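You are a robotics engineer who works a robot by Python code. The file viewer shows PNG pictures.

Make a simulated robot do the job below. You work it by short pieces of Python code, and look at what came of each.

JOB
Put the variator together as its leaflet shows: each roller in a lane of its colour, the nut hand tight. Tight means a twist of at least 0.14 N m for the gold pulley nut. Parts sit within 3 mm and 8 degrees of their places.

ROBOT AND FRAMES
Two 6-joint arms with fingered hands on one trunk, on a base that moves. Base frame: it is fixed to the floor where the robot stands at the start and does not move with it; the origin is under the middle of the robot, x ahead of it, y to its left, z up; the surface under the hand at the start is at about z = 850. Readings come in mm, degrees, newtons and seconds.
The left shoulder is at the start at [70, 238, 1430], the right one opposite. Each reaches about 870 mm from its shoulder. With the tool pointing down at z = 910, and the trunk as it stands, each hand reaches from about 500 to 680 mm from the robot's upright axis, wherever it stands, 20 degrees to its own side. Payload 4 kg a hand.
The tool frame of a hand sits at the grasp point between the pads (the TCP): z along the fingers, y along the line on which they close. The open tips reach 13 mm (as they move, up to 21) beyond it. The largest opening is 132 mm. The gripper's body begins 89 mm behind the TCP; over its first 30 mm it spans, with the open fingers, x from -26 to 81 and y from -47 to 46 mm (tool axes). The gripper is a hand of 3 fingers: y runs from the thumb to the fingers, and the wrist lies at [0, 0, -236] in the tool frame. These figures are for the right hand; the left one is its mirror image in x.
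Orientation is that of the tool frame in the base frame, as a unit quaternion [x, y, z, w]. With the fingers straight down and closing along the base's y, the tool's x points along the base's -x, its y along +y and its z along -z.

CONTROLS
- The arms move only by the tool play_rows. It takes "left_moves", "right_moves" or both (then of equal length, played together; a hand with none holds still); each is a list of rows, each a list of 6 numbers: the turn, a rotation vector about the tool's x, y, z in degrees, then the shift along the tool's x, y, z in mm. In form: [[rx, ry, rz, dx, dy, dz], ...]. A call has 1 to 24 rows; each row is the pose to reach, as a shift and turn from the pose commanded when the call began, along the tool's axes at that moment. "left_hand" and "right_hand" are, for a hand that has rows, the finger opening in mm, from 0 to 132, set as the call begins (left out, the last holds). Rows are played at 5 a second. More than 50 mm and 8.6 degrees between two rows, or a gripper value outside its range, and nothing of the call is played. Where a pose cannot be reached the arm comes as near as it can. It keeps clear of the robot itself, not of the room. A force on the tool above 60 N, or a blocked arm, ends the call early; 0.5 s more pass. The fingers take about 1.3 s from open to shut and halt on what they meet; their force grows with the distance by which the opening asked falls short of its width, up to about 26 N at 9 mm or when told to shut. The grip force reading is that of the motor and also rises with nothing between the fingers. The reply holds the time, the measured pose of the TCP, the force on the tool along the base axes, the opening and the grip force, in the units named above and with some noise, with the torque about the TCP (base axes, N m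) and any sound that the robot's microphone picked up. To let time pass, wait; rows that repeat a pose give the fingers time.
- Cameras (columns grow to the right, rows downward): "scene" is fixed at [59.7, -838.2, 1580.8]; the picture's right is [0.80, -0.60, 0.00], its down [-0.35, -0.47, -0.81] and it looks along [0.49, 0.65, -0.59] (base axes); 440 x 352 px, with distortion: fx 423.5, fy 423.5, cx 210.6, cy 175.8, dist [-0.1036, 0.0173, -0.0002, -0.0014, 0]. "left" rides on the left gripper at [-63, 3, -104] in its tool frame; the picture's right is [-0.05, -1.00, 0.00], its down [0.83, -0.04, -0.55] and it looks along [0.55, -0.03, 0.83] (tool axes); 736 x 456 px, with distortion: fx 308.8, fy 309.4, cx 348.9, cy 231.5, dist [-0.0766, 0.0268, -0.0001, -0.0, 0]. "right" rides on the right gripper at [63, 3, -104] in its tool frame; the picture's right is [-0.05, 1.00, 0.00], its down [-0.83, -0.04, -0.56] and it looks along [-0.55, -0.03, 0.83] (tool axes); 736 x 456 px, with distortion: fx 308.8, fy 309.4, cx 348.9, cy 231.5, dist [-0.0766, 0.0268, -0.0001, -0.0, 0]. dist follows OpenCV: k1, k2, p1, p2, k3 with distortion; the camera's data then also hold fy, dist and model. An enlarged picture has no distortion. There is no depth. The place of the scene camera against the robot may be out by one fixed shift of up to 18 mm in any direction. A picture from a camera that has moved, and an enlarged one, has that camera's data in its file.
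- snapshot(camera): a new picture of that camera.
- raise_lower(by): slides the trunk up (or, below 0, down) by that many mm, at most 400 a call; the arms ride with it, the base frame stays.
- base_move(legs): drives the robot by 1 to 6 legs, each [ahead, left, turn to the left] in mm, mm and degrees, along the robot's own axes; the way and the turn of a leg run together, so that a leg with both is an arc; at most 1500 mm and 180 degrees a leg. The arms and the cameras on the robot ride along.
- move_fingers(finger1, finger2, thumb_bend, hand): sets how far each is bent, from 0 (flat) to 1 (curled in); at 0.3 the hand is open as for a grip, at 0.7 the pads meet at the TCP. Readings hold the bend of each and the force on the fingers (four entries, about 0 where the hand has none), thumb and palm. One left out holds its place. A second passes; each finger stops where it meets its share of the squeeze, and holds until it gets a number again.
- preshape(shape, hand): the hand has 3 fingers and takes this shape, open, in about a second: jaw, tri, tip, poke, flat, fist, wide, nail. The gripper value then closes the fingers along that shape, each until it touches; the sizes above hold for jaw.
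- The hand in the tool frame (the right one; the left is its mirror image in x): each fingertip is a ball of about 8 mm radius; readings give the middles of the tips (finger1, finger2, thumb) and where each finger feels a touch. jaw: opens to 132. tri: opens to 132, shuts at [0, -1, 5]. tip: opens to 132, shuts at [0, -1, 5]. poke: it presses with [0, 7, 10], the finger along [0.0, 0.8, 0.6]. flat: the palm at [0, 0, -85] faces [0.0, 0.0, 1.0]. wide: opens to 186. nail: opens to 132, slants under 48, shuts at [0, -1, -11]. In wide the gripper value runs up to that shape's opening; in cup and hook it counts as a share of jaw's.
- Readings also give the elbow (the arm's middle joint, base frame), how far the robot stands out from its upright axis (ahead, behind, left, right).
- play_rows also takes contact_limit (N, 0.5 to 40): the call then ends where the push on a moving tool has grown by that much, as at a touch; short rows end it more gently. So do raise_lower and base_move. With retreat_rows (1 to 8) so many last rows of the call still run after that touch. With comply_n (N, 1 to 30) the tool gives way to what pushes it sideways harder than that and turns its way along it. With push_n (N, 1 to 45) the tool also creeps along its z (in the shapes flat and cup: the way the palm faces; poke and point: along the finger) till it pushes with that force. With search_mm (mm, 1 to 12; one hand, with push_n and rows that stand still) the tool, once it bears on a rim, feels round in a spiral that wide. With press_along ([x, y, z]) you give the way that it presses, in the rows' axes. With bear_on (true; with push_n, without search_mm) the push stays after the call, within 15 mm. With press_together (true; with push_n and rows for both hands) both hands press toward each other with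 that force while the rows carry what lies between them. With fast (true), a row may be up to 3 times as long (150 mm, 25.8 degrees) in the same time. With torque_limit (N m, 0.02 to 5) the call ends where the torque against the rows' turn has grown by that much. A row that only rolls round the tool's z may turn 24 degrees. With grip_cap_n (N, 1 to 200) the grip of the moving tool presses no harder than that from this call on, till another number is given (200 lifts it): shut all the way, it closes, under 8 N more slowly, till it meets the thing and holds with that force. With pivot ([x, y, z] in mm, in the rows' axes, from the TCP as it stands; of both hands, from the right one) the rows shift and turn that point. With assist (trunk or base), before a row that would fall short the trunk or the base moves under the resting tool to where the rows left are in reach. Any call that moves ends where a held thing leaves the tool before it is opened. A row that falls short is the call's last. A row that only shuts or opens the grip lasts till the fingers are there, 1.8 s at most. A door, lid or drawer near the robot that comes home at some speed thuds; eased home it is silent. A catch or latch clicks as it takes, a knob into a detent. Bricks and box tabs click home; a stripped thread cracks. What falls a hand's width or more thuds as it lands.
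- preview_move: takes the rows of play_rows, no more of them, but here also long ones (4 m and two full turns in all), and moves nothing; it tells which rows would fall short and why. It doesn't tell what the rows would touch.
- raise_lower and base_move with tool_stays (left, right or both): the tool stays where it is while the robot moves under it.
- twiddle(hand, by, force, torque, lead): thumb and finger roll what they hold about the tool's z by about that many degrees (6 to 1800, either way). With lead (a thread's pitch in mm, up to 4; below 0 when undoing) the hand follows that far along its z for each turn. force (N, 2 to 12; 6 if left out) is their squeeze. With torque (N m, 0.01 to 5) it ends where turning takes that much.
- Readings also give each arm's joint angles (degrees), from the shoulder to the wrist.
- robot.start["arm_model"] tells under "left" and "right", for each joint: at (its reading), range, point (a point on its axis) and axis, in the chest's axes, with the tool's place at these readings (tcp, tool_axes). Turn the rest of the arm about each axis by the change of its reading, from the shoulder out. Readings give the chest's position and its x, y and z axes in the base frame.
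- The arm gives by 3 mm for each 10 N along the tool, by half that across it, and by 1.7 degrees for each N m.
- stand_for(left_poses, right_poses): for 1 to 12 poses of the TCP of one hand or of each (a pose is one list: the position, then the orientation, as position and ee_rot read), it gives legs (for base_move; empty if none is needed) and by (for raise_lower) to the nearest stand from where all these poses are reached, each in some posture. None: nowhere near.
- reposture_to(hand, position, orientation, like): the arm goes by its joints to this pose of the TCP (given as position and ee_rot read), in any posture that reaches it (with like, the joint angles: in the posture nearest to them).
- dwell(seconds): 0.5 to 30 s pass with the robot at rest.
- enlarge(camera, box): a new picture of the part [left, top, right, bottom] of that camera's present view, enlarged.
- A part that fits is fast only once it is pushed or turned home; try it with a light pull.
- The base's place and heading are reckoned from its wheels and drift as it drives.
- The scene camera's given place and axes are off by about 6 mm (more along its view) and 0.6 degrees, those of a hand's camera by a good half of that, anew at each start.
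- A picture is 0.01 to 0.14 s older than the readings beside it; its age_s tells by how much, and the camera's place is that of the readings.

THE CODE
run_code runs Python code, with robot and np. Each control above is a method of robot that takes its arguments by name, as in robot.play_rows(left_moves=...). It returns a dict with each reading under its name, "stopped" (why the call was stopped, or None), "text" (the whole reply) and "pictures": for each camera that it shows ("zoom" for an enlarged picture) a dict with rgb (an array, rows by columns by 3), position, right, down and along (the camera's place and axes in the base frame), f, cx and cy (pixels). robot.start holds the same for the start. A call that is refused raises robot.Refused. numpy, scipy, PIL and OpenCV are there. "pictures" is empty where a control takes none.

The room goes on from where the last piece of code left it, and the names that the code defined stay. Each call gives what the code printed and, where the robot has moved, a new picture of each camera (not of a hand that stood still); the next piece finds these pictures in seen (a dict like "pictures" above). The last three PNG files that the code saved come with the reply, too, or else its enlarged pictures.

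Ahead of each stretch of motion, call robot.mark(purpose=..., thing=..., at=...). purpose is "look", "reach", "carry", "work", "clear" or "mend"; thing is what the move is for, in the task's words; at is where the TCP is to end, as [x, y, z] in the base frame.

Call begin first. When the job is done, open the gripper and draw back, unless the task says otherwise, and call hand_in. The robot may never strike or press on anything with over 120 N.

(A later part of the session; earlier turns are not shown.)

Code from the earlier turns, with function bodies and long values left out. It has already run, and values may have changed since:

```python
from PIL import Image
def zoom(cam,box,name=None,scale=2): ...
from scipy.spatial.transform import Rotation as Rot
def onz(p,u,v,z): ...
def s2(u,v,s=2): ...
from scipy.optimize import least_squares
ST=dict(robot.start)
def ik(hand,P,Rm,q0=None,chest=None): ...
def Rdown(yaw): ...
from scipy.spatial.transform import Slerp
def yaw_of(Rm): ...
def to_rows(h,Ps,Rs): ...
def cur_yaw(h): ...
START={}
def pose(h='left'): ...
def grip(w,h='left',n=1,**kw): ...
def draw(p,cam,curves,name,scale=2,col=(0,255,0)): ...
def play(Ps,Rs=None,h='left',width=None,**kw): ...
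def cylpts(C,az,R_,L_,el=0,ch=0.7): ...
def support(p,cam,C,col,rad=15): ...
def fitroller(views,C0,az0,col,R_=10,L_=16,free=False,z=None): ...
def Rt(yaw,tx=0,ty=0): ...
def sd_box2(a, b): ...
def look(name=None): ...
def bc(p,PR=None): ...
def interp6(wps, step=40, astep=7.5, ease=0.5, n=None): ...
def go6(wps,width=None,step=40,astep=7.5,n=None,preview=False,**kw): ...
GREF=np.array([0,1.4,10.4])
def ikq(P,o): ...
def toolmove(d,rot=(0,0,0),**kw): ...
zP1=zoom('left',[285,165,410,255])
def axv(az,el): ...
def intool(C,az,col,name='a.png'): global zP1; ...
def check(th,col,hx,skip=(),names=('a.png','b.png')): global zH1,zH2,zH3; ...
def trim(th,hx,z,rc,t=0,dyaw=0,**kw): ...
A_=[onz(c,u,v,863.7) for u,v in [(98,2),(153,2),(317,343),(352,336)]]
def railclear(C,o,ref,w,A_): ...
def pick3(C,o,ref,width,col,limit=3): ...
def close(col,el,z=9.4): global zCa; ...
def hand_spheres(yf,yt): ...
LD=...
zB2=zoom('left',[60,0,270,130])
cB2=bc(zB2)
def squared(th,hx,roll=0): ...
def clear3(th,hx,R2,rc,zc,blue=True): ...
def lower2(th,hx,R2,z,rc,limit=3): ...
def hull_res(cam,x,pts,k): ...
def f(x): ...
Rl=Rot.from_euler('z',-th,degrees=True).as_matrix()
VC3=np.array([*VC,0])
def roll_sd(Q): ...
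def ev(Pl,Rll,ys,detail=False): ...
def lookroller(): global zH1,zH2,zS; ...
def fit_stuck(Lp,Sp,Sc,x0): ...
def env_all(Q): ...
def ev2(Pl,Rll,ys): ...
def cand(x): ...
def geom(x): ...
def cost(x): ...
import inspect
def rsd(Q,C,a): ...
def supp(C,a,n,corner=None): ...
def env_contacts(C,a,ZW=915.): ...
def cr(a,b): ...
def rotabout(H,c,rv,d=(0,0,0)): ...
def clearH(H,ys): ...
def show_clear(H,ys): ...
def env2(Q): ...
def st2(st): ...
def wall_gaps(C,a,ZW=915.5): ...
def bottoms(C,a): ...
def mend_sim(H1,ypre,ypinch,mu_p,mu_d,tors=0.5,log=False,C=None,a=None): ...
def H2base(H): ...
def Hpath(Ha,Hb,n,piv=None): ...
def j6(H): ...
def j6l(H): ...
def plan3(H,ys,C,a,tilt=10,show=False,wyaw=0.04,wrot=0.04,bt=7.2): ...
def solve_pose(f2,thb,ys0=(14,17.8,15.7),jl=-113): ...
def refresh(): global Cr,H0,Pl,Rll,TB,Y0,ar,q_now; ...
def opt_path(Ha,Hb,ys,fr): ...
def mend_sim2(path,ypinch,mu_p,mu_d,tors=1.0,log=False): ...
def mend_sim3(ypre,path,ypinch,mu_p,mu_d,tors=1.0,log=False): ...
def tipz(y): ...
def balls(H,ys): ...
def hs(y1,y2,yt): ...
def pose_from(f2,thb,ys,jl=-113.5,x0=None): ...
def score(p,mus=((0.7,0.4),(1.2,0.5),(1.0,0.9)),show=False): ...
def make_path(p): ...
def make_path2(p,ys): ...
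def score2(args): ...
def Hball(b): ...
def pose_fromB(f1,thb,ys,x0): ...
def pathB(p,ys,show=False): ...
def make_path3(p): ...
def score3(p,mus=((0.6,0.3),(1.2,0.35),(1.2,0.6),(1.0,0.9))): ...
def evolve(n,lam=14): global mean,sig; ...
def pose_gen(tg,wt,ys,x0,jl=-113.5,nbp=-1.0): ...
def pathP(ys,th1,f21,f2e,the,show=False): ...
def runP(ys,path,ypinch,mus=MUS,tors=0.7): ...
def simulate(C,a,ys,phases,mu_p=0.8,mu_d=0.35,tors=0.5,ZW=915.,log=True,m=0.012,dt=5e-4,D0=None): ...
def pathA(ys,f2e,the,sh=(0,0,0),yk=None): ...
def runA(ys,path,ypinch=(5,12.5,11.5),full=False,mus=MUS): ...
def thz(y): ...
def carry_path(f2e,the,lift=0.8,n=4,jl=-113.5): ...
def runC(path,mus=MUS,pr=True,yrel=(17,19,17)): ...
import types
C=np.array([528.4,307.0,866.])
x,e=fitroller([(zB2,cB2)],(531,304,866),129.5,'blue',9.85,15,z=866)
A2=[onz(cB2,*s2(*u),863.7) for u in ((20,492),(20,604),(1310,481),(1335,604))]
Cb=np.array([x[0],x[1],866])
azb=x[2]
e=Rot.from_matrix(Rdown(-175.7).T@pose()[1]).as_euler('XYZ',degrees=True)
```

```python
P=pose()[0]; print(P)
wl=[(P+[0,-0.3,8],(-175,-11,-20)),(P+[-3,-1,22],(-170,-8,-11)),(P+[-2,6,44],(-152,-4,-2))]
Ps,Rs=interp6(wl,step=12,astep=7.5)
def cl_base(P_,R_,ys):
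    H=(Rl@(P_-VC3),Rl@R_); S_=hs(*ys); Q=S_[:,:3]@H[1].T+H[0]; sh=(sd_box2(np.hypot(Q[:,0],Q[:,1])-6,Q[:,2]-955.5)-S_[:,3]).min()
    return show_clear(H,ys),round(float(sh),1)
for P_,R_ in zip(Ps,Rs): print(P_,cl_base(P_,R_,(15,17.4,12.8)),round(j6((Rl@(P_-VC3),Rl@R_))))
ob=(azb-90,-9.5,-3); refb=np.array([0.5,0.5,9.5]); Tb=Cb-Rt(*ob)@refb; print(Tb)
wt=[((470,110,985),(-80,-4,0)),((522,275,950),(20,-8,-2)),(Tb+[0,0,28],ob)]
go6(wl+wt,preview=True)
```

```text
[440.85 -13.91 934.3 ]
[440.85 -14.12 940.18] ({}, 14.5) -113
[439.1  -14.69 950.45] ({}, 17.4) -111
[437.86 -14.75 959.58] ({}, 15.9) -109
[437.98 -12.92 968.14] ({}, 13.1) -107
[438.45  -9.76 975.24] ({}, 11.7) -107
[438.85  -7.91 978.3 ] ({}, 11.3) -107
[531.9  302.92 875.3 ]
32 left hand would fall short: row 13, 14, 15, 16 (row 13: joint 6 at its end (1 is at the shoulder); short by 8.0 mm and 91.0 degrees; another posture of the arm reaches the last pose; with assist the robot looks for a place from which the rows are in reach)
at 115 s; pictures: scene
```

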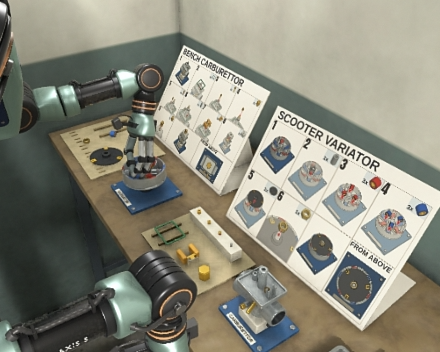

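```python
Ps,Rs=interp6(wl+wt); q=np.array(ST['left_joint angles'],float)
for P_,R_ in list(zip(Ps,Rs)):
    q,e,_=ik('left',P_,R_,q); print(P_.round(0),round(yaw_of(R_)),q.round(0),round(e,1))
print(ST['robot x, y, heading'],[ (j['range']) for j in robot.start['arm_model']['left']['joints']] if 'joints' in robot.start['arm_model']['left'] else robot.start['arm_model']['left'].keys())
```

```text
[441. -14. 943.] -175 [  -3.   13.    0.  102.   30. -113.  -68.] 0.0
[438. -15. 953.] -172 [  -7.   12.    0.  110.   26. -110.  -63.] 0.0
[438. -14. 962.] -167 [ -11.   11.    0.  116.   21. -108.  -58.] 0.0
[438. -12. 972.] -161 [ -13.    9.    0.  120.   16. -107.  -53.] 0.0
[439.  -9. 978.] -154 [ -14.    8.    0.  122.   13. -107.  -47.] 0.0
[440.  -4. 979.] -146 [ -15.    9.    0.  123.   13. -106.  -39.] 0.0
[442.   5. 981.] -139 [ -15.   11.    0.  124.   15. -105.  -30.] 0.0
[444.  15. 982.] -131 [ -16.   14.    0.  124.   17. -104.  -21.] 0.0
[447.  27. 983.] -124 [ -16.   18.    0.  124.   19. -103.  -12.] 0.0
[451.  41. 983.] -117 [ -17.   22.    0.  124.   22. -101.   -3.] 0.0
[455.  55. 984.] -109 [-17.  26.   0. 123.  25. -99.   6.] 0.0
[459.  70. 984.] -102 [-18.  30.   0. 123.  28. -97.  15.] 0.0
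[463.  84. 985.] -94 [-18.  34.   0. 122.  31. -95.  24.] 0.0
[467.  98. 985.] -87 [-18.  37.   0. 121.  33. -94.  32.] 0.0
[470. 111. 985.] -80 [-19.  40.   0. 120.  35. -92.  40.] 0.0
[474. 123. 985.] -72 [-19.  43.   0. 119.  37. -90.  48.] 0.0
[477. 135. 984.] -65 [-19.  46.   0. 117.  39. -88.  56.] 0.0
[481. 148. 983.] -58 [-19.  48.   0. 116.  41. -87.  63.] 0.0
[485. 161. 982.] -50 [-20.  50.   0. 114.  42. -85.  70.] 0.0
[489. 174. 980.] -43 [-20.  52.   0. 113.  44. -84.  77.] 0.0
[493. 186. 978.] -35 [-20.  53.   0. 111.  45. -82.  83.] 0.0
[497. 199. 976.] -28 [-19.  54.   0. 109.  45. -81.  89.] 0.0
[501. 212. 973.] -21 [-19.  55.   0. 107.  46. -81.  95.] 0.0
[505. 224. 970.] -13 [-18.  55.   0. 104.  46. -81. 101.] 0.0
[509. 236. 966.] -6 [-17.  54.   0. 102.  45. -81. 106.] 0.0
[513. 248. 962.] 2 [-15.  54.   0.  99.  45. -81. 111.] 0.0
[517. 259. 957.] 9 [-14.  53.   0.  96.  44. -82. 116.] 0.0
[520. 270. 953.] 16 [-12.  52.   0.  93.  44. -82. 121.] 0.0
[524. 280. 946.] 24 [-10.  50.   0.  89.  43. -83. 126.] 0.0
[527. 290. 931.] 31 [ -7.  48.   0.  84.  40. -83. 129.] 0.0
[530. 299. 913.] 38 [ -3.  45.   0.  78.  37. -82. 133.] 0.0
[532. 303. 903.] 42 [ -2.  43.   0.  75.  36. -82. 134.] 0.0
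[63.4, -180.3, -11.1] dict_keys(['at', 'range', 'point', 'axis', 'slides', 'tcp', 'tool_axes'])
at 115 s; pictures: none, as the robot has not moved
```

```python
Ps,Rs=interp6(wl+wt); k=8
for P_,R_ in zip(Ps[:k],Rs[:k]): print(P_.round(1),cl_base(P_,R_,(15,17.4,12.8)))
tx1=robot.preview_move(left_moves=to_rows('left',Ps[:k],Rs[:k]))['text'].split('\n')[0]; print(tx1)
good=all(min([min(v) for v in cl_base(P_,R_,(15,17.4,12.8))[0].values()]+[9])>0 for P_,R_ in zip(Ps[:k],Rs[:k]))
if good and 'short' not in tx1:
    robot.mark(purpose='clear',thing='blue roller',at=Ps[k-1].tolist())
    r=play(Ps[:k],Rs[:k])
    if r['stopped'] is None:
        zW=zoom('left',[200,60,560,330],'b.png',1)
        START['left']=(Ps[k-1],Rs[k-1])
        tx2=robot.preview_move(left_moves=to_rows('left',Ps[k:],Rs[k:]))['text'].split('\n')[0]; print(tx2)
        if 'short' not in tx2:
            robot.mark(purpose='reach',thing='blue roller',at=Tb.tolist())
            r=play(Ps[k:],Rs[k:],width=24)
            inT=intool(Cb,azb,'blue')
```

```text
[440.8 -14.3 943.3] ({}, 14.9)
[438.4 -14.8 952.8] ({'rib': [22.5, 28.9, 1.8]}, 17.3)
[437.9 -14.4 962.5] ({}, 14.9)
[438.2 -12.1 971.6] ({}, 13.2)
[438.7  -8.8 977.7] ({}, 11.8)
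[439.7  -3.6 979.5] ({}, 10.3)
[441.6   4.5 980.8] ({}, 11.8)
[444.2  15.1 981.9] ({}, 16.5)
every row is in reach
t 116.8 stop None P [445.4  16.  982.8] yaw -131.4 z [0.043, -0.062, -0.997] F [-0.2, -0.5, -0.1] T [0.01, 0.03, -0.03] w 14.8 gf 0.1 q [-15.9, 14.8, 0.0, 124.7, 17.5, -104.0, -20.6]
  > left joints allow a turn about the tool's z of: [150.0, -190.0]
every row is in reach
t 122.4 stop None P [532.3 303.  901.4] yaw 41.8 z [-0.069, 0.148, -0.986] F [0.3, 0.5, 0.6] T [0.02, 0.02, -0.02] w 23.2 gf 0.0 q [-1.9, 43.6, 0.0, 75.2, 36.2, -81.7, 134.1]
  > left joints allow a turn about the tool's z of: [300.0, -30.0]
[527.02 306.22 130.3  866.     9.85  15.  ] 0.09 in tool [ 3.88  0.52 35.37] None
at 122 s; pictures: scene, left, b.png, a.png
```

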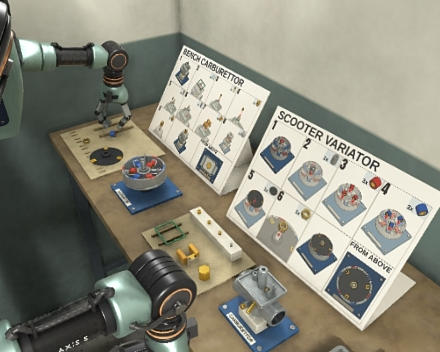

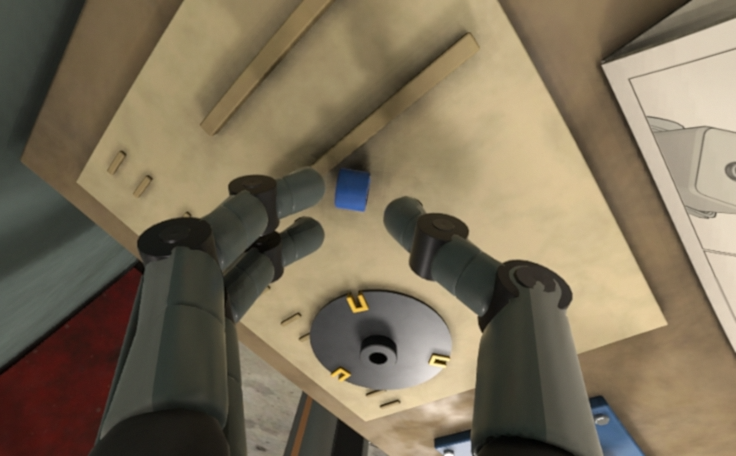

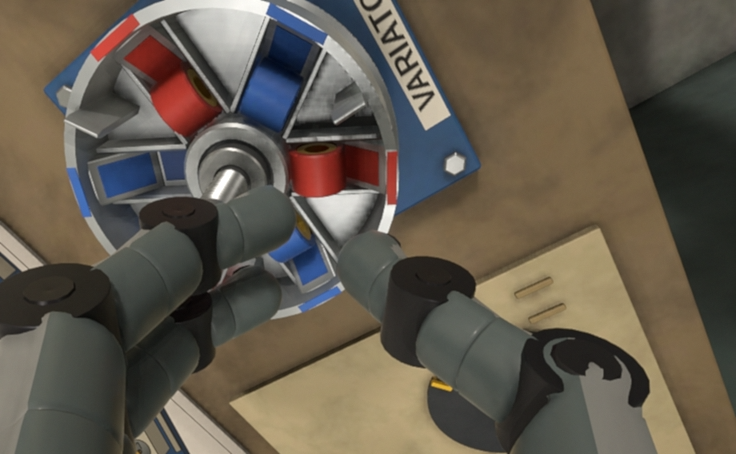

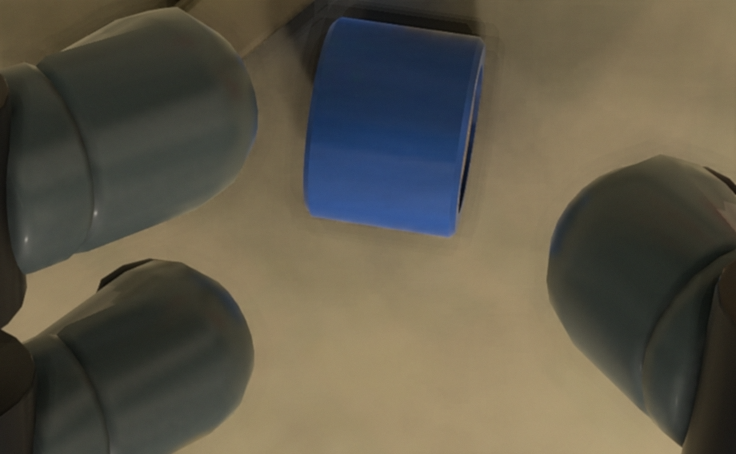

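```python
zPL=zoom('left',[295,280,470,400],'b.png',2); cPL=bc(zPL); PRPL=pose()
x,e=fitroller([(zP1,bc(zP1))],Cb,azb,'blue',9.85,15); print('free z',x,e)
Cb=np.array([527.0,306.2,866]); azb=130.3; ob=(azb-90,-9.5,-3)
robot.mark(purpose='reach',thing='blue roller',at=(Cb-Rt(*ob)@refb).tolist())
r,inT=pick3(Cb,ob,refb,None,'blue')
```

```text
free z [527.26 306.34 130.2  866.5    9.85  15.  ] 0.11498761556146357
t 124.0 stop None P [528.7 303.8 875.2] yaw 40.3 z [-0.071, 0.159, -0.985] F [0.7, -0.2, 0.2] T [0.01, 0.03, -0.03] w 23.2 gf 0.0 q [-1.2, 40.7, 0.0, 71.2, 33.0, -78.7, 131.0]
  > left joints allow a turn about the tool's z of: [300.0, -40.0]
[527.67 305.76 129.74 866.     9.85  15.  ] 0.05 in tool [-0.81 -0.59  9.37] None
at 124 s; pictures: scene, left, b.png, a.png
```

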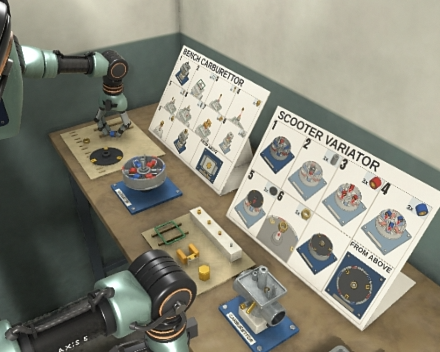

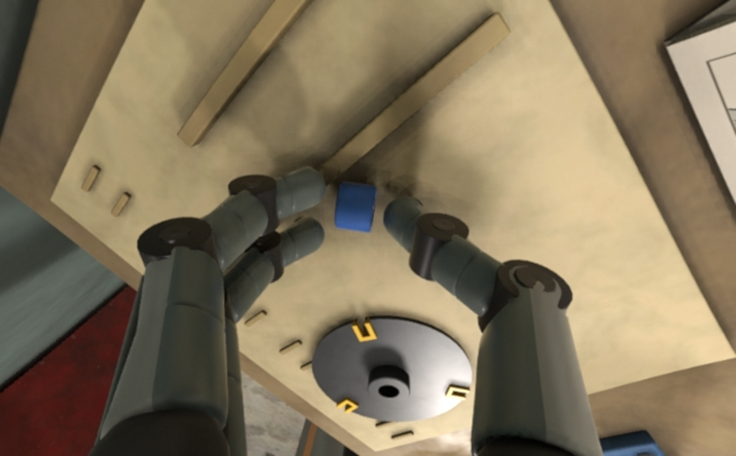

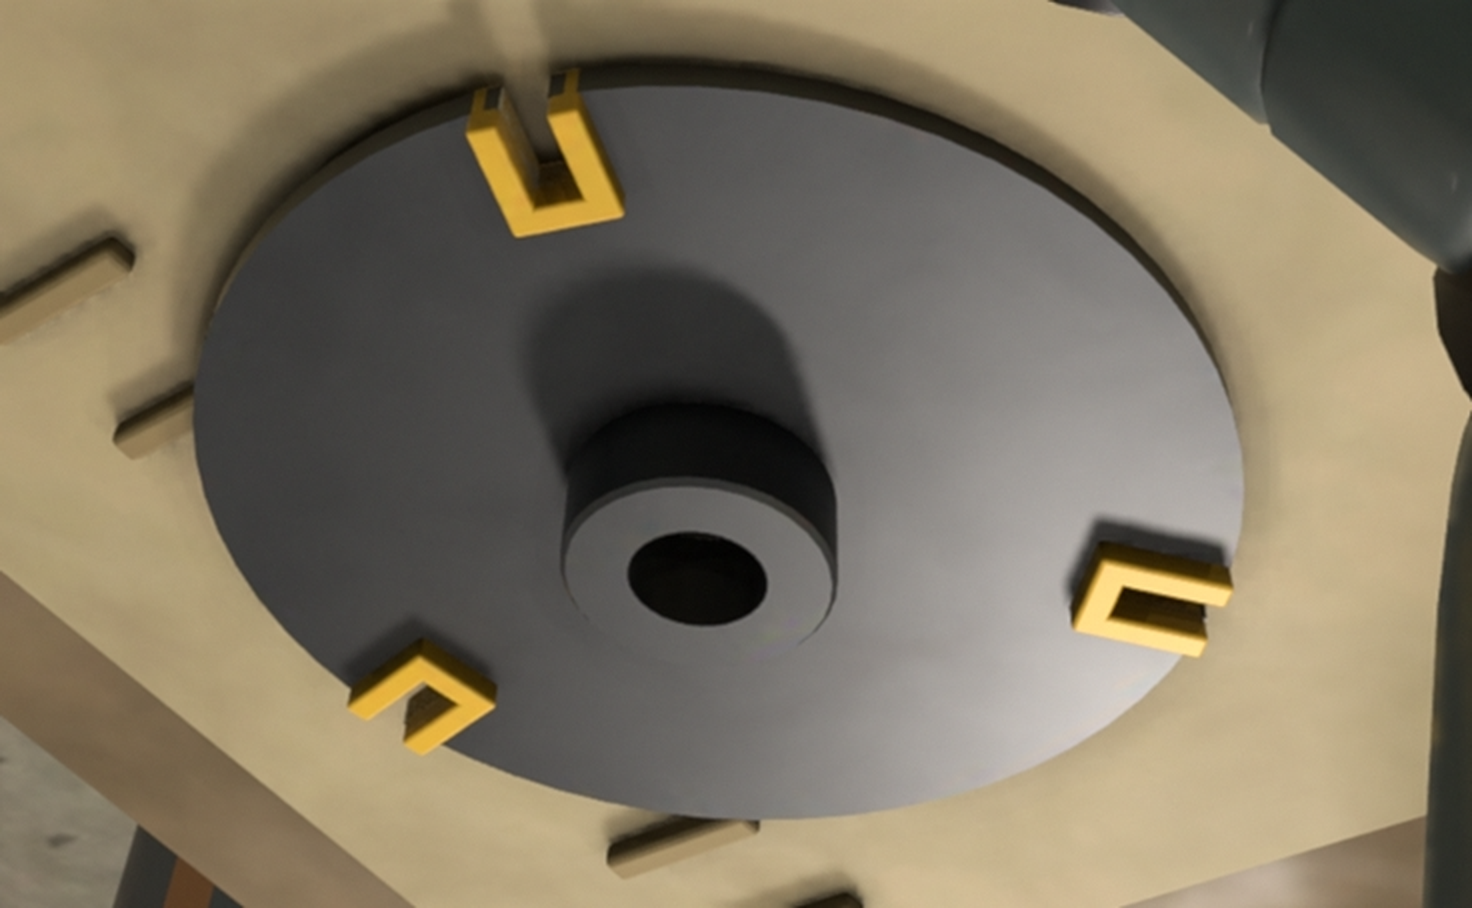

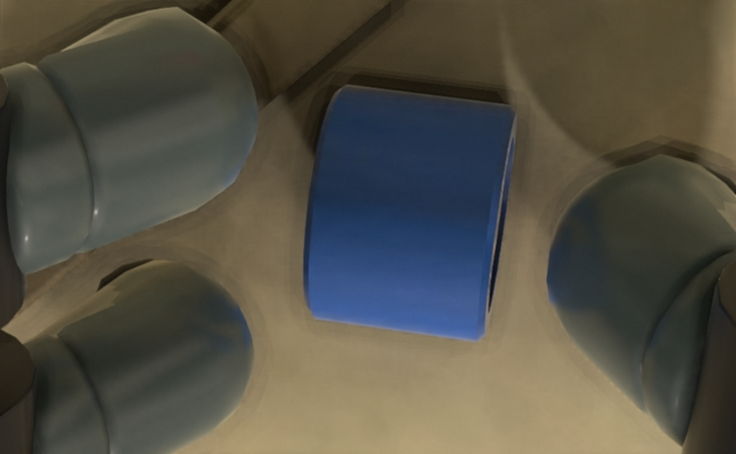

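```python
zPL2=zoom('left',[300,305,485,435]); cPL2=bc(zPL2)
r=toolmove((-1.1,-1.0,0),contact_limit=3)
inT=intool(Cb,azb,'blue')
if abs(inT[0]-0.3)<0.8 and r['stopped'] is None:
    hx=close('blue',9.5,inT[2])
```

```text
t 124.5 stop None P [528.2 304.8 875.8] yaw 40.4 z [-0.07, 0.163, -0.984] F [-0.1, 0.6, 0.3] T [0.0, -0.03, -0.01] w 23.2 gf 0.1 q [-0.9, 40.7, 0.0, 71.0, 32.9, -78.7, 130.9]
  > left joints allow a turn about the tool's z of: [300.0, -40.0]
[528.03 306.07 129.66 866.     9.85  15.  ] 0.03 in tool [ 0.23 -0.42  9.54] None
t 125.6 stop None P [528.3 304.6 875.8] yaw 40.4 z [-0.07, 0.163, -0.984] F [0.4, 0.3, -0.2] T [0.0, 0.02, 0.01] w 10.1 gf 3.6 q [-1.0, 40.7, 0.0, 71.0, 32.9, -78.7, 130.9]
  > left joints allow a turn about the tool's z of: [300.0, -40.0]
[[-11.9, 13.1, 5.1], [11.4, 12.1, 5.8], [0.6, -13.6, 3.9]] [1.6, 2.5, 0.0, 0.1, 4.3, 0.0] [[-7.6, 8.1, 7.2], [7.3, 8.1, 7.9], [-0.1, -7.2, 4.1]]
held [ 0.41 -0.47  9.99 87.91  9.37] 0.19
at 126 s; pictures: scene, left, a.png, b.png
```

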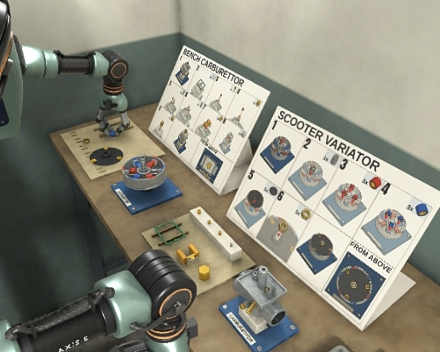

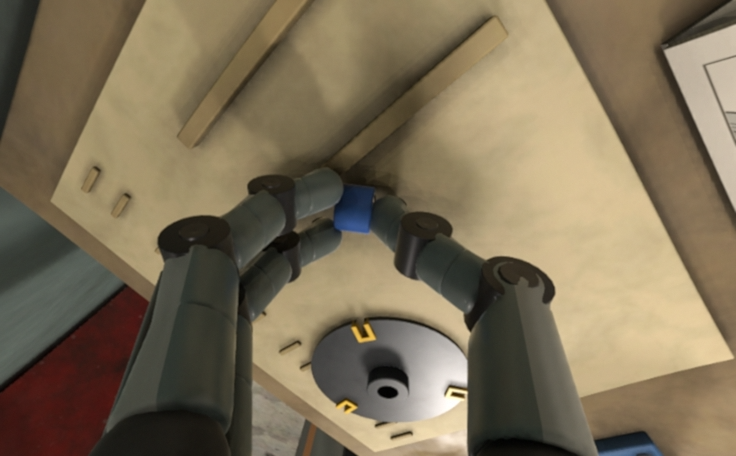

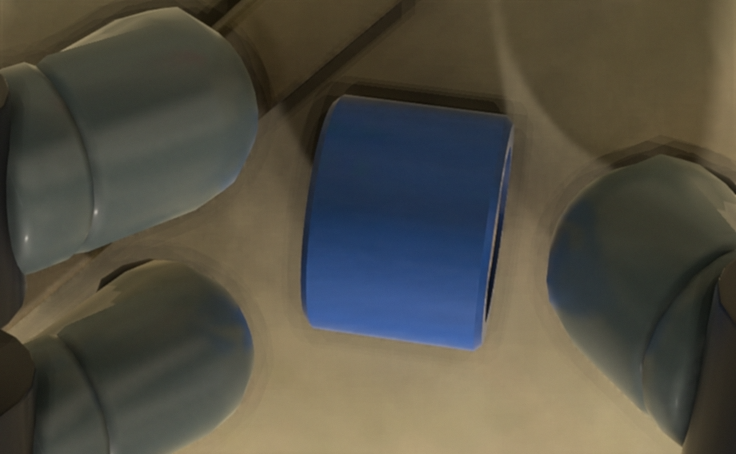

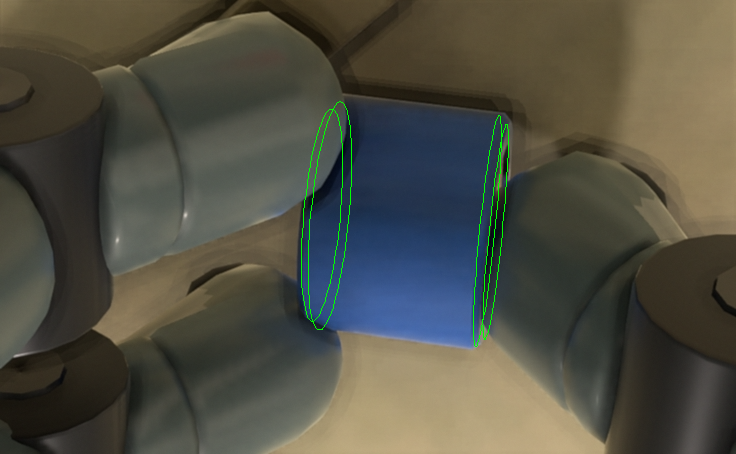

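```python
th=325.835; Rl=Rot.from_euler('z',-th,degrees=True).as_matrix()
def hs_g(y1,y2,yt):
    S_=hand_spheres(0,yt); S_[:11,1]+=y1; S_[11:22,1]+=y2; return S_
def clearG(H,yss):
    out={}
    for ys in yss:
        S_=hs_g(*ys); Q=S_[:,:3]@H[1].T+H[0]; D=env2(Q); D['shaft']=sd_box2(np.hypot(Q[:,0],Q[:,1])-6,Q[:,2]-955.5)
        for k,v in D.items():
            c=np.array([(v-S_[:,3])[i:i+11].min() for i in (0,11,22)]); out[k]=np.minimum(out.get(k,99),c)
    return out
def H_for(hx,rc,t,zc,yaw,tilt,roll):
    at=axv(hx[3],hx[4]); R0=np.array([[-1,0,0],[0,1,0],[0,0,-1.]]); a0=R0@at; _,a=st2([0,0,0,yaw,tilt]); v=np.cross(a0,a)
    R_=Rot.from_rotvec(a*np.radians(roll)).as_matrix()@Rot.from_rotvec(v/np.linalg.norm(v)*np.arcsin(np.linalg.norm(v))).as_matrix()@R0
    return np.array([rc,t,zc])-R_@hx[:3],R_
YSS=((13.1,12.4,13.6),(16,16,17))
def plan_rel(hx,m=0.4,mn=0.0):
    def f(x):
        H=H_for(hx,x[0],0,*x[1:]); c=clearG(H,YSS); pen=np.concatenate([np.minimum(v-(mn if k=='nb' else m),0) for k,v in c.items()])
        return np.r_[pen*10,(x[1]-920)*0.5,x[2]*0.4,x[3]*0.3,x[4]*0.03]
    x=least_squares(f,[28,927,0,0,-5]).x; H=H_for(hx,x[0],0,*x[1:]); print(x,{k:np.round(v,1).tolist() for k,v in clearG(H,YSS).items() if v.min()<1.5}); return x,H
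xp,Hp=plan_rel(hx); xp2,_=plan_rel(hx,0.3,-0.7)
Pp,Rp=H2base(Hp); e=Rot.from_matrix(Rdown(-34.2).T@Rp).as_euler('XYZ',degrees=True); print(Pp,e)
def ori(R_,y0):
    for i in range(4): y0-=Rot.from_matrix(Rdown(y0).T@R_).as_euler('XYZ',degrees=True)[2]
    e=Rot.from_matrix(Rdown(y0).T@R_).as_euler('XYZ',degrees=True); return (y0,e[0],e[1])
op=ori(Rp,-34.2); print(op,np.abs(Rt(*op)-Rp).max())
P=pose()[0]
wp_=[(P+[0,0,22],ob),((522,230,965),(20,-9,-3)),((505,70,988),(-18,op[1],op[2])),(Pp+[2,6,47],(op[0]+2,op[1],op[2])),(Pp+[0,0,24],op)]
go6(wp_,preview=True)
Ps,Rs=interp6(wp_)
for P_,R_ in zip(Ps[-9:],Rs[-9:]):
    H=(Rl@(P_-VC3),Rl@R_); C_=H[0]+H[1]@hx[:3]; print(P_.round(0),{k:np.round(v,1).tolist() for k,v in clearG(H,YSS[:1]).items() if v.min()<6},C_.round(0))
```

```text
[ 27.35 925.57   0.61  -1.45  -1.82] {'hub': [18.5, 0.7, 6.3], 'rib': [25.2, 31.3, 0.4], 'nb': [13.5, -0.0, -0.0]}
[ 27.7  924.4   -0.34   0.5   -1.34] {'hub': [18.6, 0.3, 5.7], 'rib': [24.8, 30.9, 0.3], 'nb': [14.0, -0.7, -0.7]}
[491.87 -23.01 935.54] [-7.95 -1.85  1.14]
(np.float64(-35.346583540338614), np.float64(-7.98270238342184), np.float64(-1.6879031423145043)) 1.1743339634051608e-10
13 every row is in reach
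[520. 208. 971.] {} [-80. 207. 961.]
[517. 180. 977.] {} [-66. 182. 967.]
[514. 151. 982.] {} [-53. 156. 972.]
[511. 121. 986.] {} [-38. 129. 976.]
[507.  88. 988.] {} [-23. 100. 978.]
[503.  52. 988.] {} [ -6.  68. 978.]
[499.  14. 986.] {} [ 12.  34. 976.]
[493. -20. 978.] {} [ 26.   4. 968.]
[492. -23. 960.] {} [ 27.  -0. 950.]
at 126 s; pictures: scene
```

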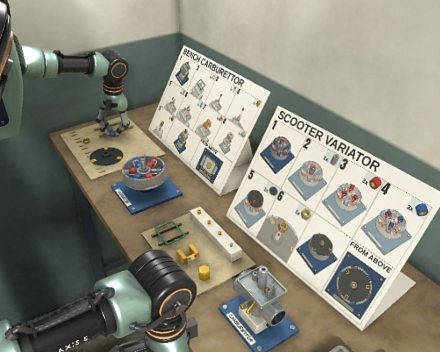

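```python
robot.mark(purpose='carry',thing='blue roller',at=Pp.tolist())
r=go6(wp_,step=32)
h2,e=check(th,'blue',hx); print(ST['left_fingertips'],ST['left_finger forces'])
```

```text
t 129.3 stop None P [492.9 -24.5 959.8] yaw -35.1 z [0.104, 0.097, -0.99] F [-0.4, -0.7, -0.1] T [-0.04, -0.01, 0.01] w 10.5 gf 4.5 q [-7.7, -6.9, 0.0, 113.4, -13.5, -100.4, 61.7]
  > left joints allow a turn about the tool's z of: [230.0, -110.0]
locate n 112 med mm 0.163 corr [-0.84, -0.98, -1.16, 0.04, 0.47, -0.04]
held now [ 0.26 -0.48 10.38 89.35 12.73] 0.26 [[-7.6, 6.9, 7.3], [7.1, 7.6, 6.1], [0.2, -6.9, 5.4]]
roller r 28.4 t -1.9 z 948.2 daz 0.8 el -1.8
[[-11.9, 13.1, 5.1], [12.4, 11.9, 5.1], [0.6, -13.6, 3.9]] [1.9, 2.5, 0.1, 0.0, 4.2, 0.0]
at 129 s; pictures: scene, left, b.png, a.png
```

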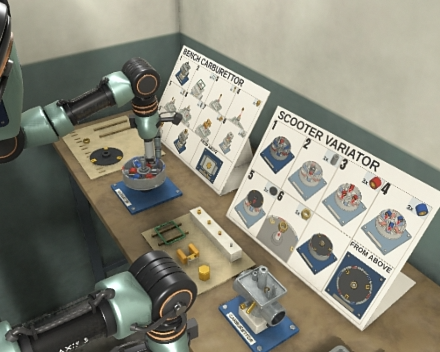

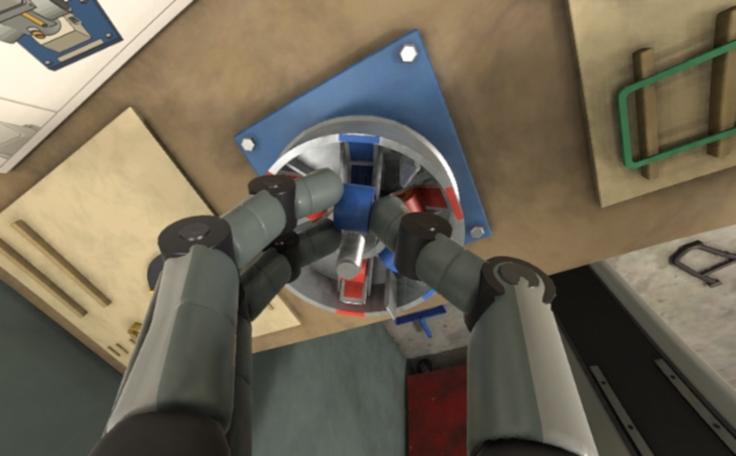

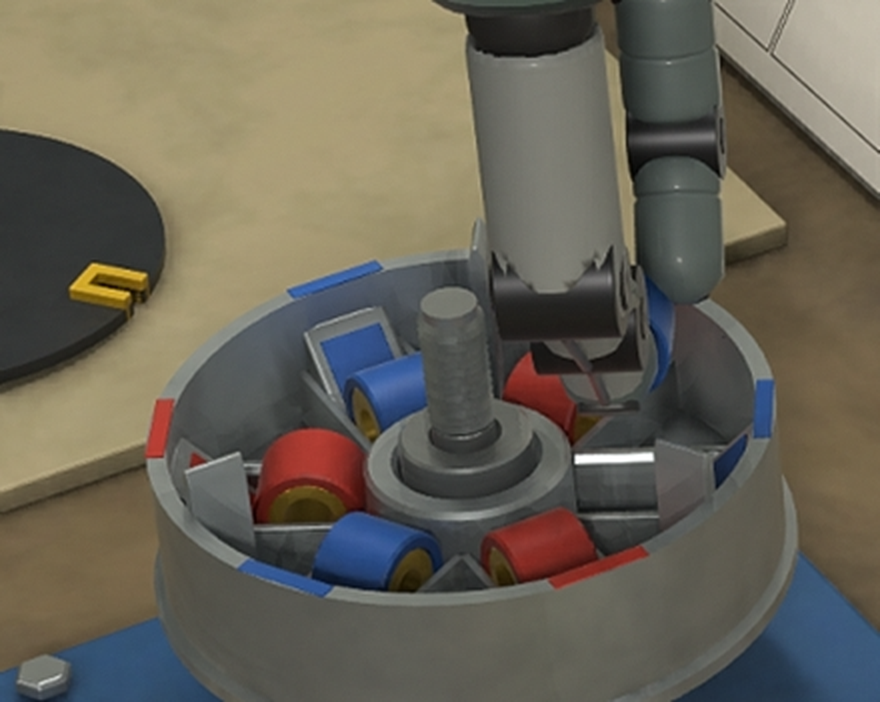

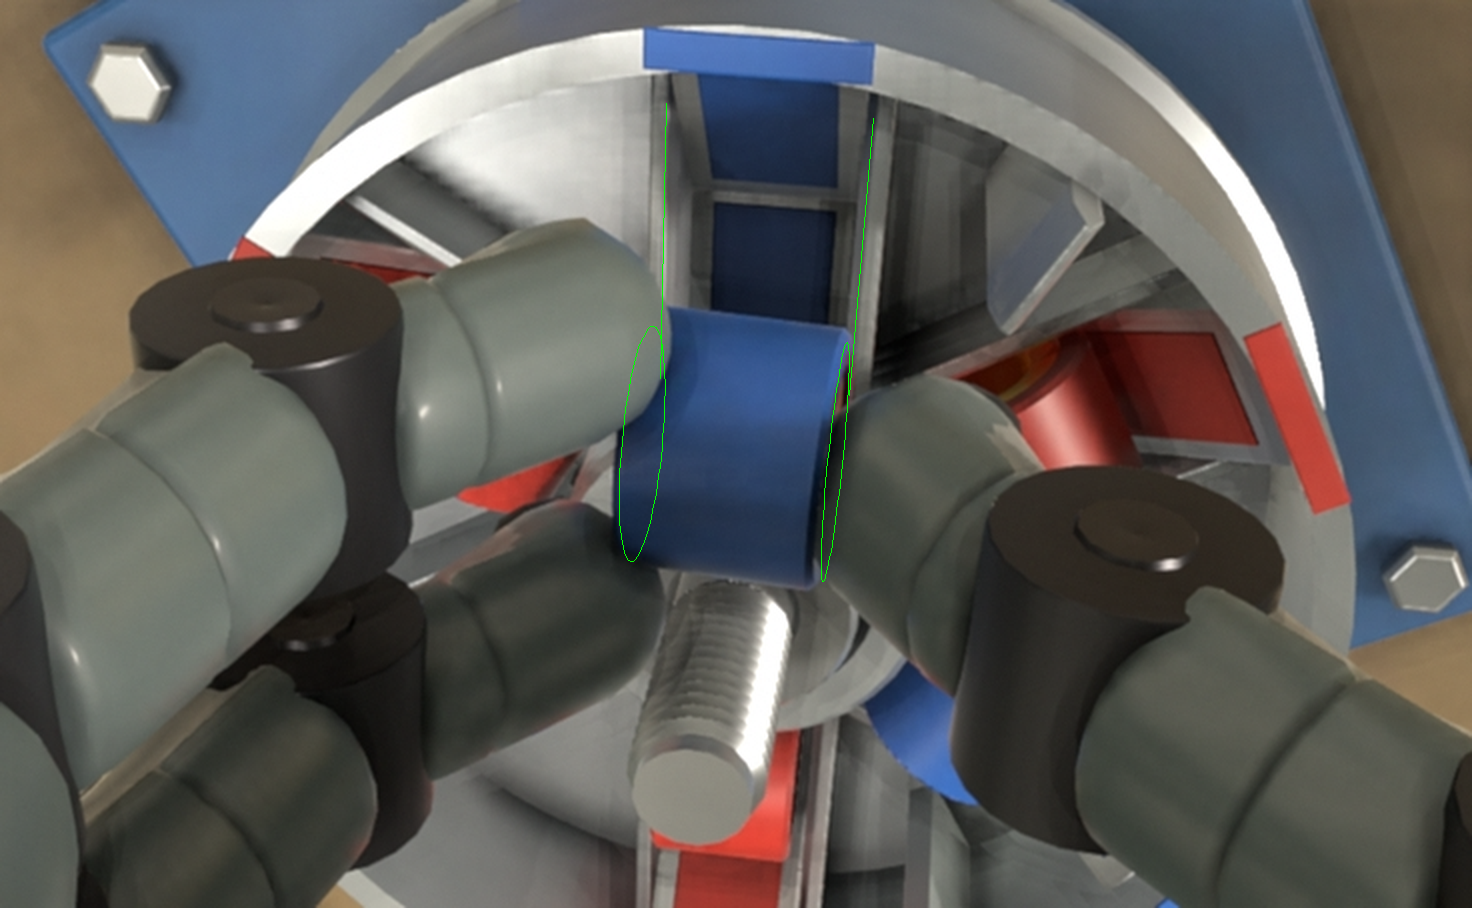

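```python
Hp=H_for(hx,27.3,0.1,926.2,0.4,-1.0,-2); Pp,Rp=H2base(Hp)
print(robot.preview_move(left_moves=to_rows('left',[Pp],[Rp]))['text'].split('\n')[0])
P,Rm=pose(); C=P+Rm@hx[:3]; D=(Pp+Rp@hx[:3])-C; sl=Slerp([0,1],Rot.from_matrix(np.array([Rm,Rp]))); Rs=[sl(w).as_matrix() for w in (.6,1,1,1)]
r=play([C+D*w-R_@hx[:3] for w,R_ in zip(([.8,.8,.12],[1,1,.4],[1,1,.8],[1,1,1]),Rs)],Rs,contact_limit=3)
h2,e=check(th,'blue',hx); print(ST['left_fingertips'],ST['left_finger forces'])
```

```text
every row is in reach
t 130.7 stop None P [492.8 -21.1 938.4] yaw -35.7 z [0.12, 0.106, -0.987] F [0.2, -0.8, -0.5] T [0.01, 0.01, 0.04] w 10.6 gf 5.3 q [-9.0, -6.4, 0.0, 110.7, -13.4, -95.7, 62.1]
  > left joints allow a turn about the tool's z of: [230.0, -110.0]
locate n 93 med mm 0.102 corr [-0.52, 0.05, -0.68, 0.0, 0.28, 0.02]
held now [ 0.14 -0.55 10.57 93.42 10.23] 0.17 [[-8.0, 8.0, 7.3], [6.6, 7.1, 6.0], [0.2, -7.4, 3.9]]
roller r 26.3 t 0.9 z 927.5 daz 0.3 el -0.7
[[-11.9, 13.1, 5.1], [12.4, 11.9, 5.1], [0.6, -13.6, 3.9]] [2.1, 2.3, 0.0, 0.1, 4.4, 0.1]
at 131 s; pictures: scene, left, b.png, a.png
```

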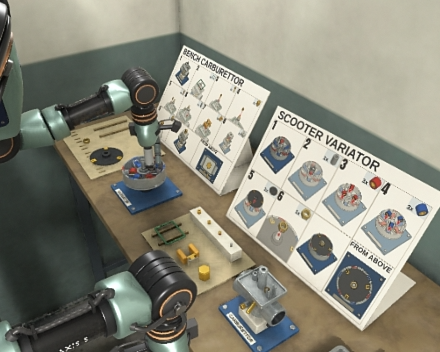

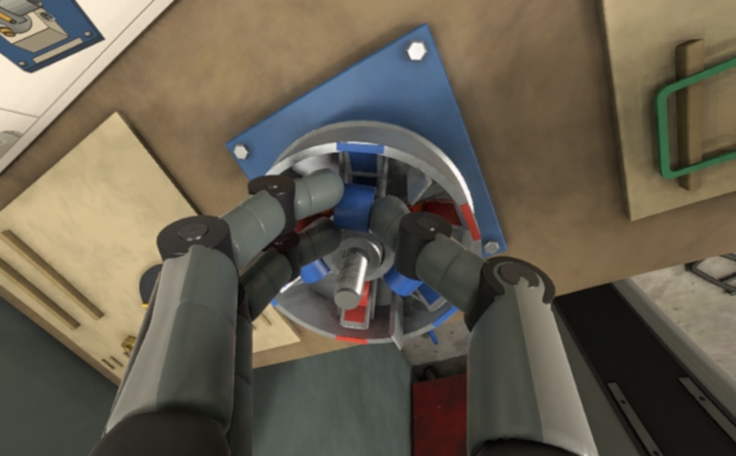

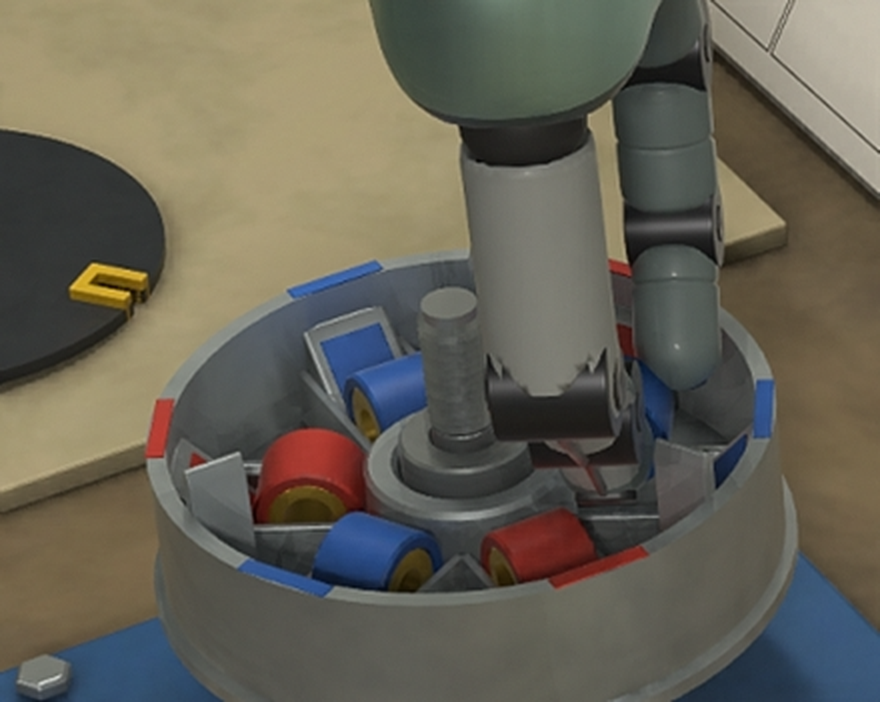

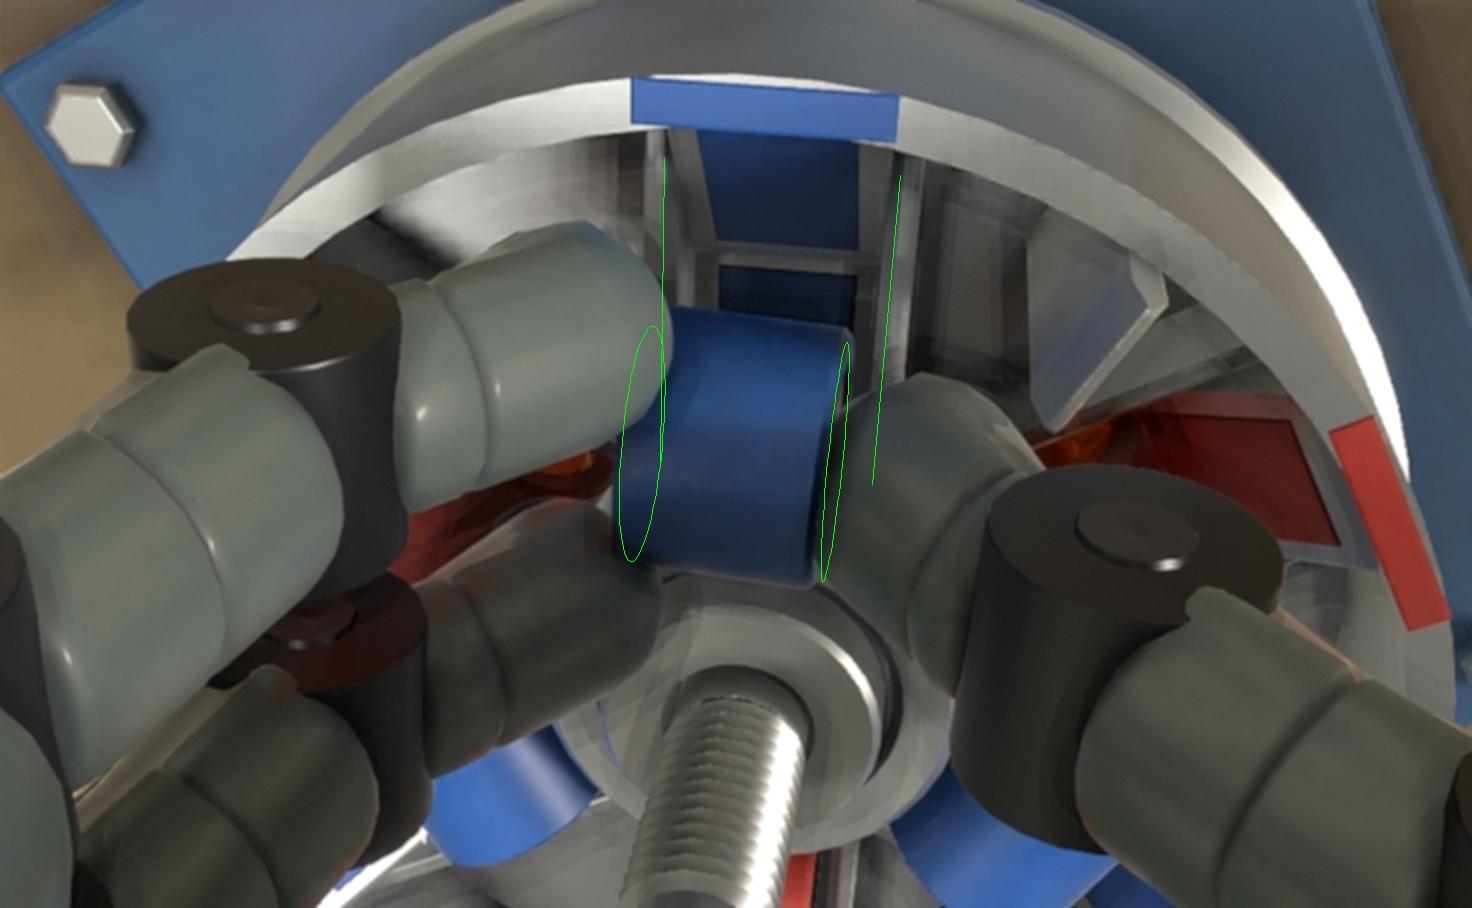

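```python
r=trim(th,hx,924.6,27.7,t=-0.2,contact_limit=3)
h2,e=check(th,'blue',hx); print(ST['left_fingertips'],ST['left_finger forces'])
```

```text
t 131.4 stop None P [492.7 -22.4 936. ] yaw -35.7 z [0.119, 0.104, -0.987] F [0.3, 1.0, 0.6] T [0.01, 0.02, -0.02] w 10.6 gf 4.8 q [-8.8, -6.7, 0.0, 110.0, -13.8, -95.0, 62.2]
  > left joints allow a turn about the tool's z of: [230.0, -110.0]
locate n 94 med mm 0.114 corr [-0.34, -0.38, -0.95, -0.01, 0.4, 0.18]
held now [-0.02 -0.44 10.43 91.74 14.07] 0.16 [[-8.4, 7.7, 7.2], [7.7, 8.6, 7.1], [0.1, -8.3, 3.6]]
roller r 28.1 t 0.1 z 924.4 daz 0.4 el -0.8
[[-11.9, 13.1, 5.1], [12.4, 11.9, 5.1], [0.6, -13.6, 3.9]] [2.2, 2.4, 0.0, 0.0, 4.8, 0.0]
at 131 s; pictures: scene, b.png, a.png
```

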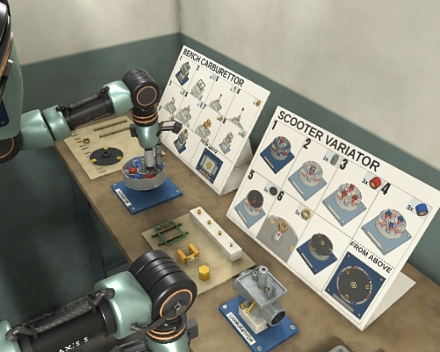

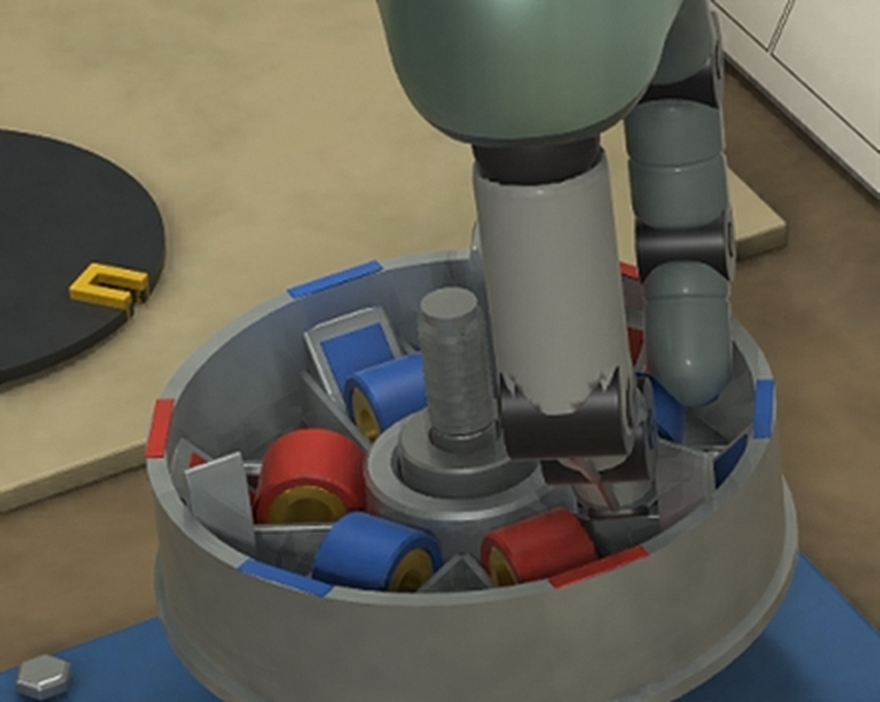

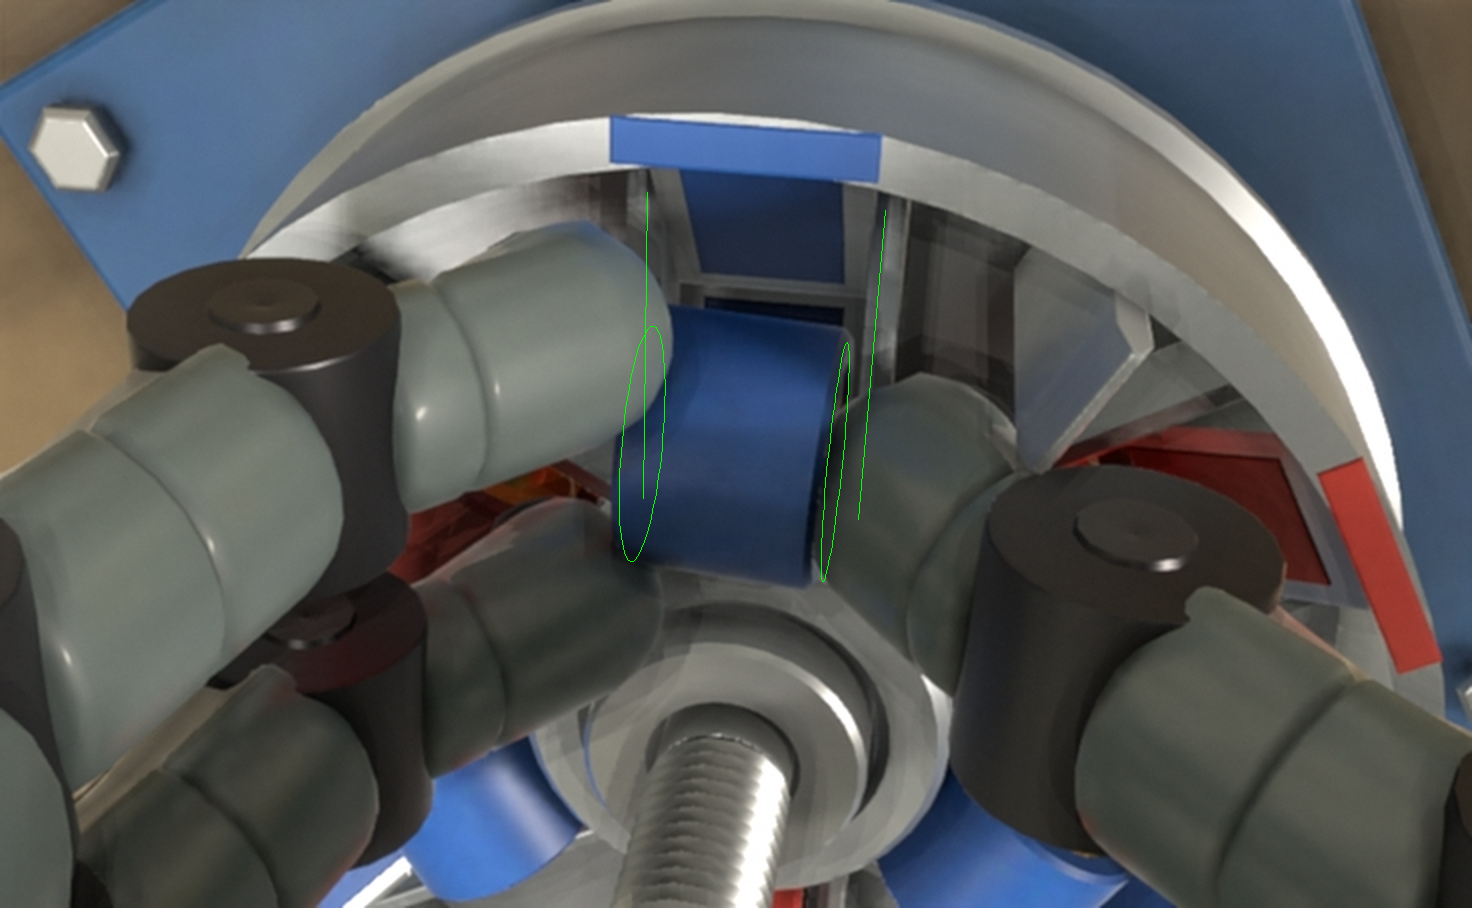

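```python
robot.mark(purpose="clear",thing="blue roller",at=pose()[0].tolist())
r=grip(16.0); look(); zoom('left',[270,140,430,260],'a.png',1); zoom('scene',[112,140,172,185],'b.png')
```

```text
t 132.5 stop None P [492.8 -23.1 934.2] yaw -35.7 z [0.119, 0.104, -0.987] F [-0.2, 1.0, -1.0] T [-0.03, -0.01, -0.03] w 14.6 gf 0.1 q [-8.9, -6.6, 0.0, 109.9, -13.7, -94.9, 62.2]
  > left joints allow a turn about the tool's z of: [230.0, -110.0]
[[-12.7, 14.9, 4.5], [12.0, 15.1, 6.2], [1.0, -17.1, 3.7]] [0.0, 0.0, 0.0, 0.0, 0.4, 0.0] [None, None, [-9.5, -20.2, -3.1]]
at 133 s; pictures: scene, left, a.png, b.png
```

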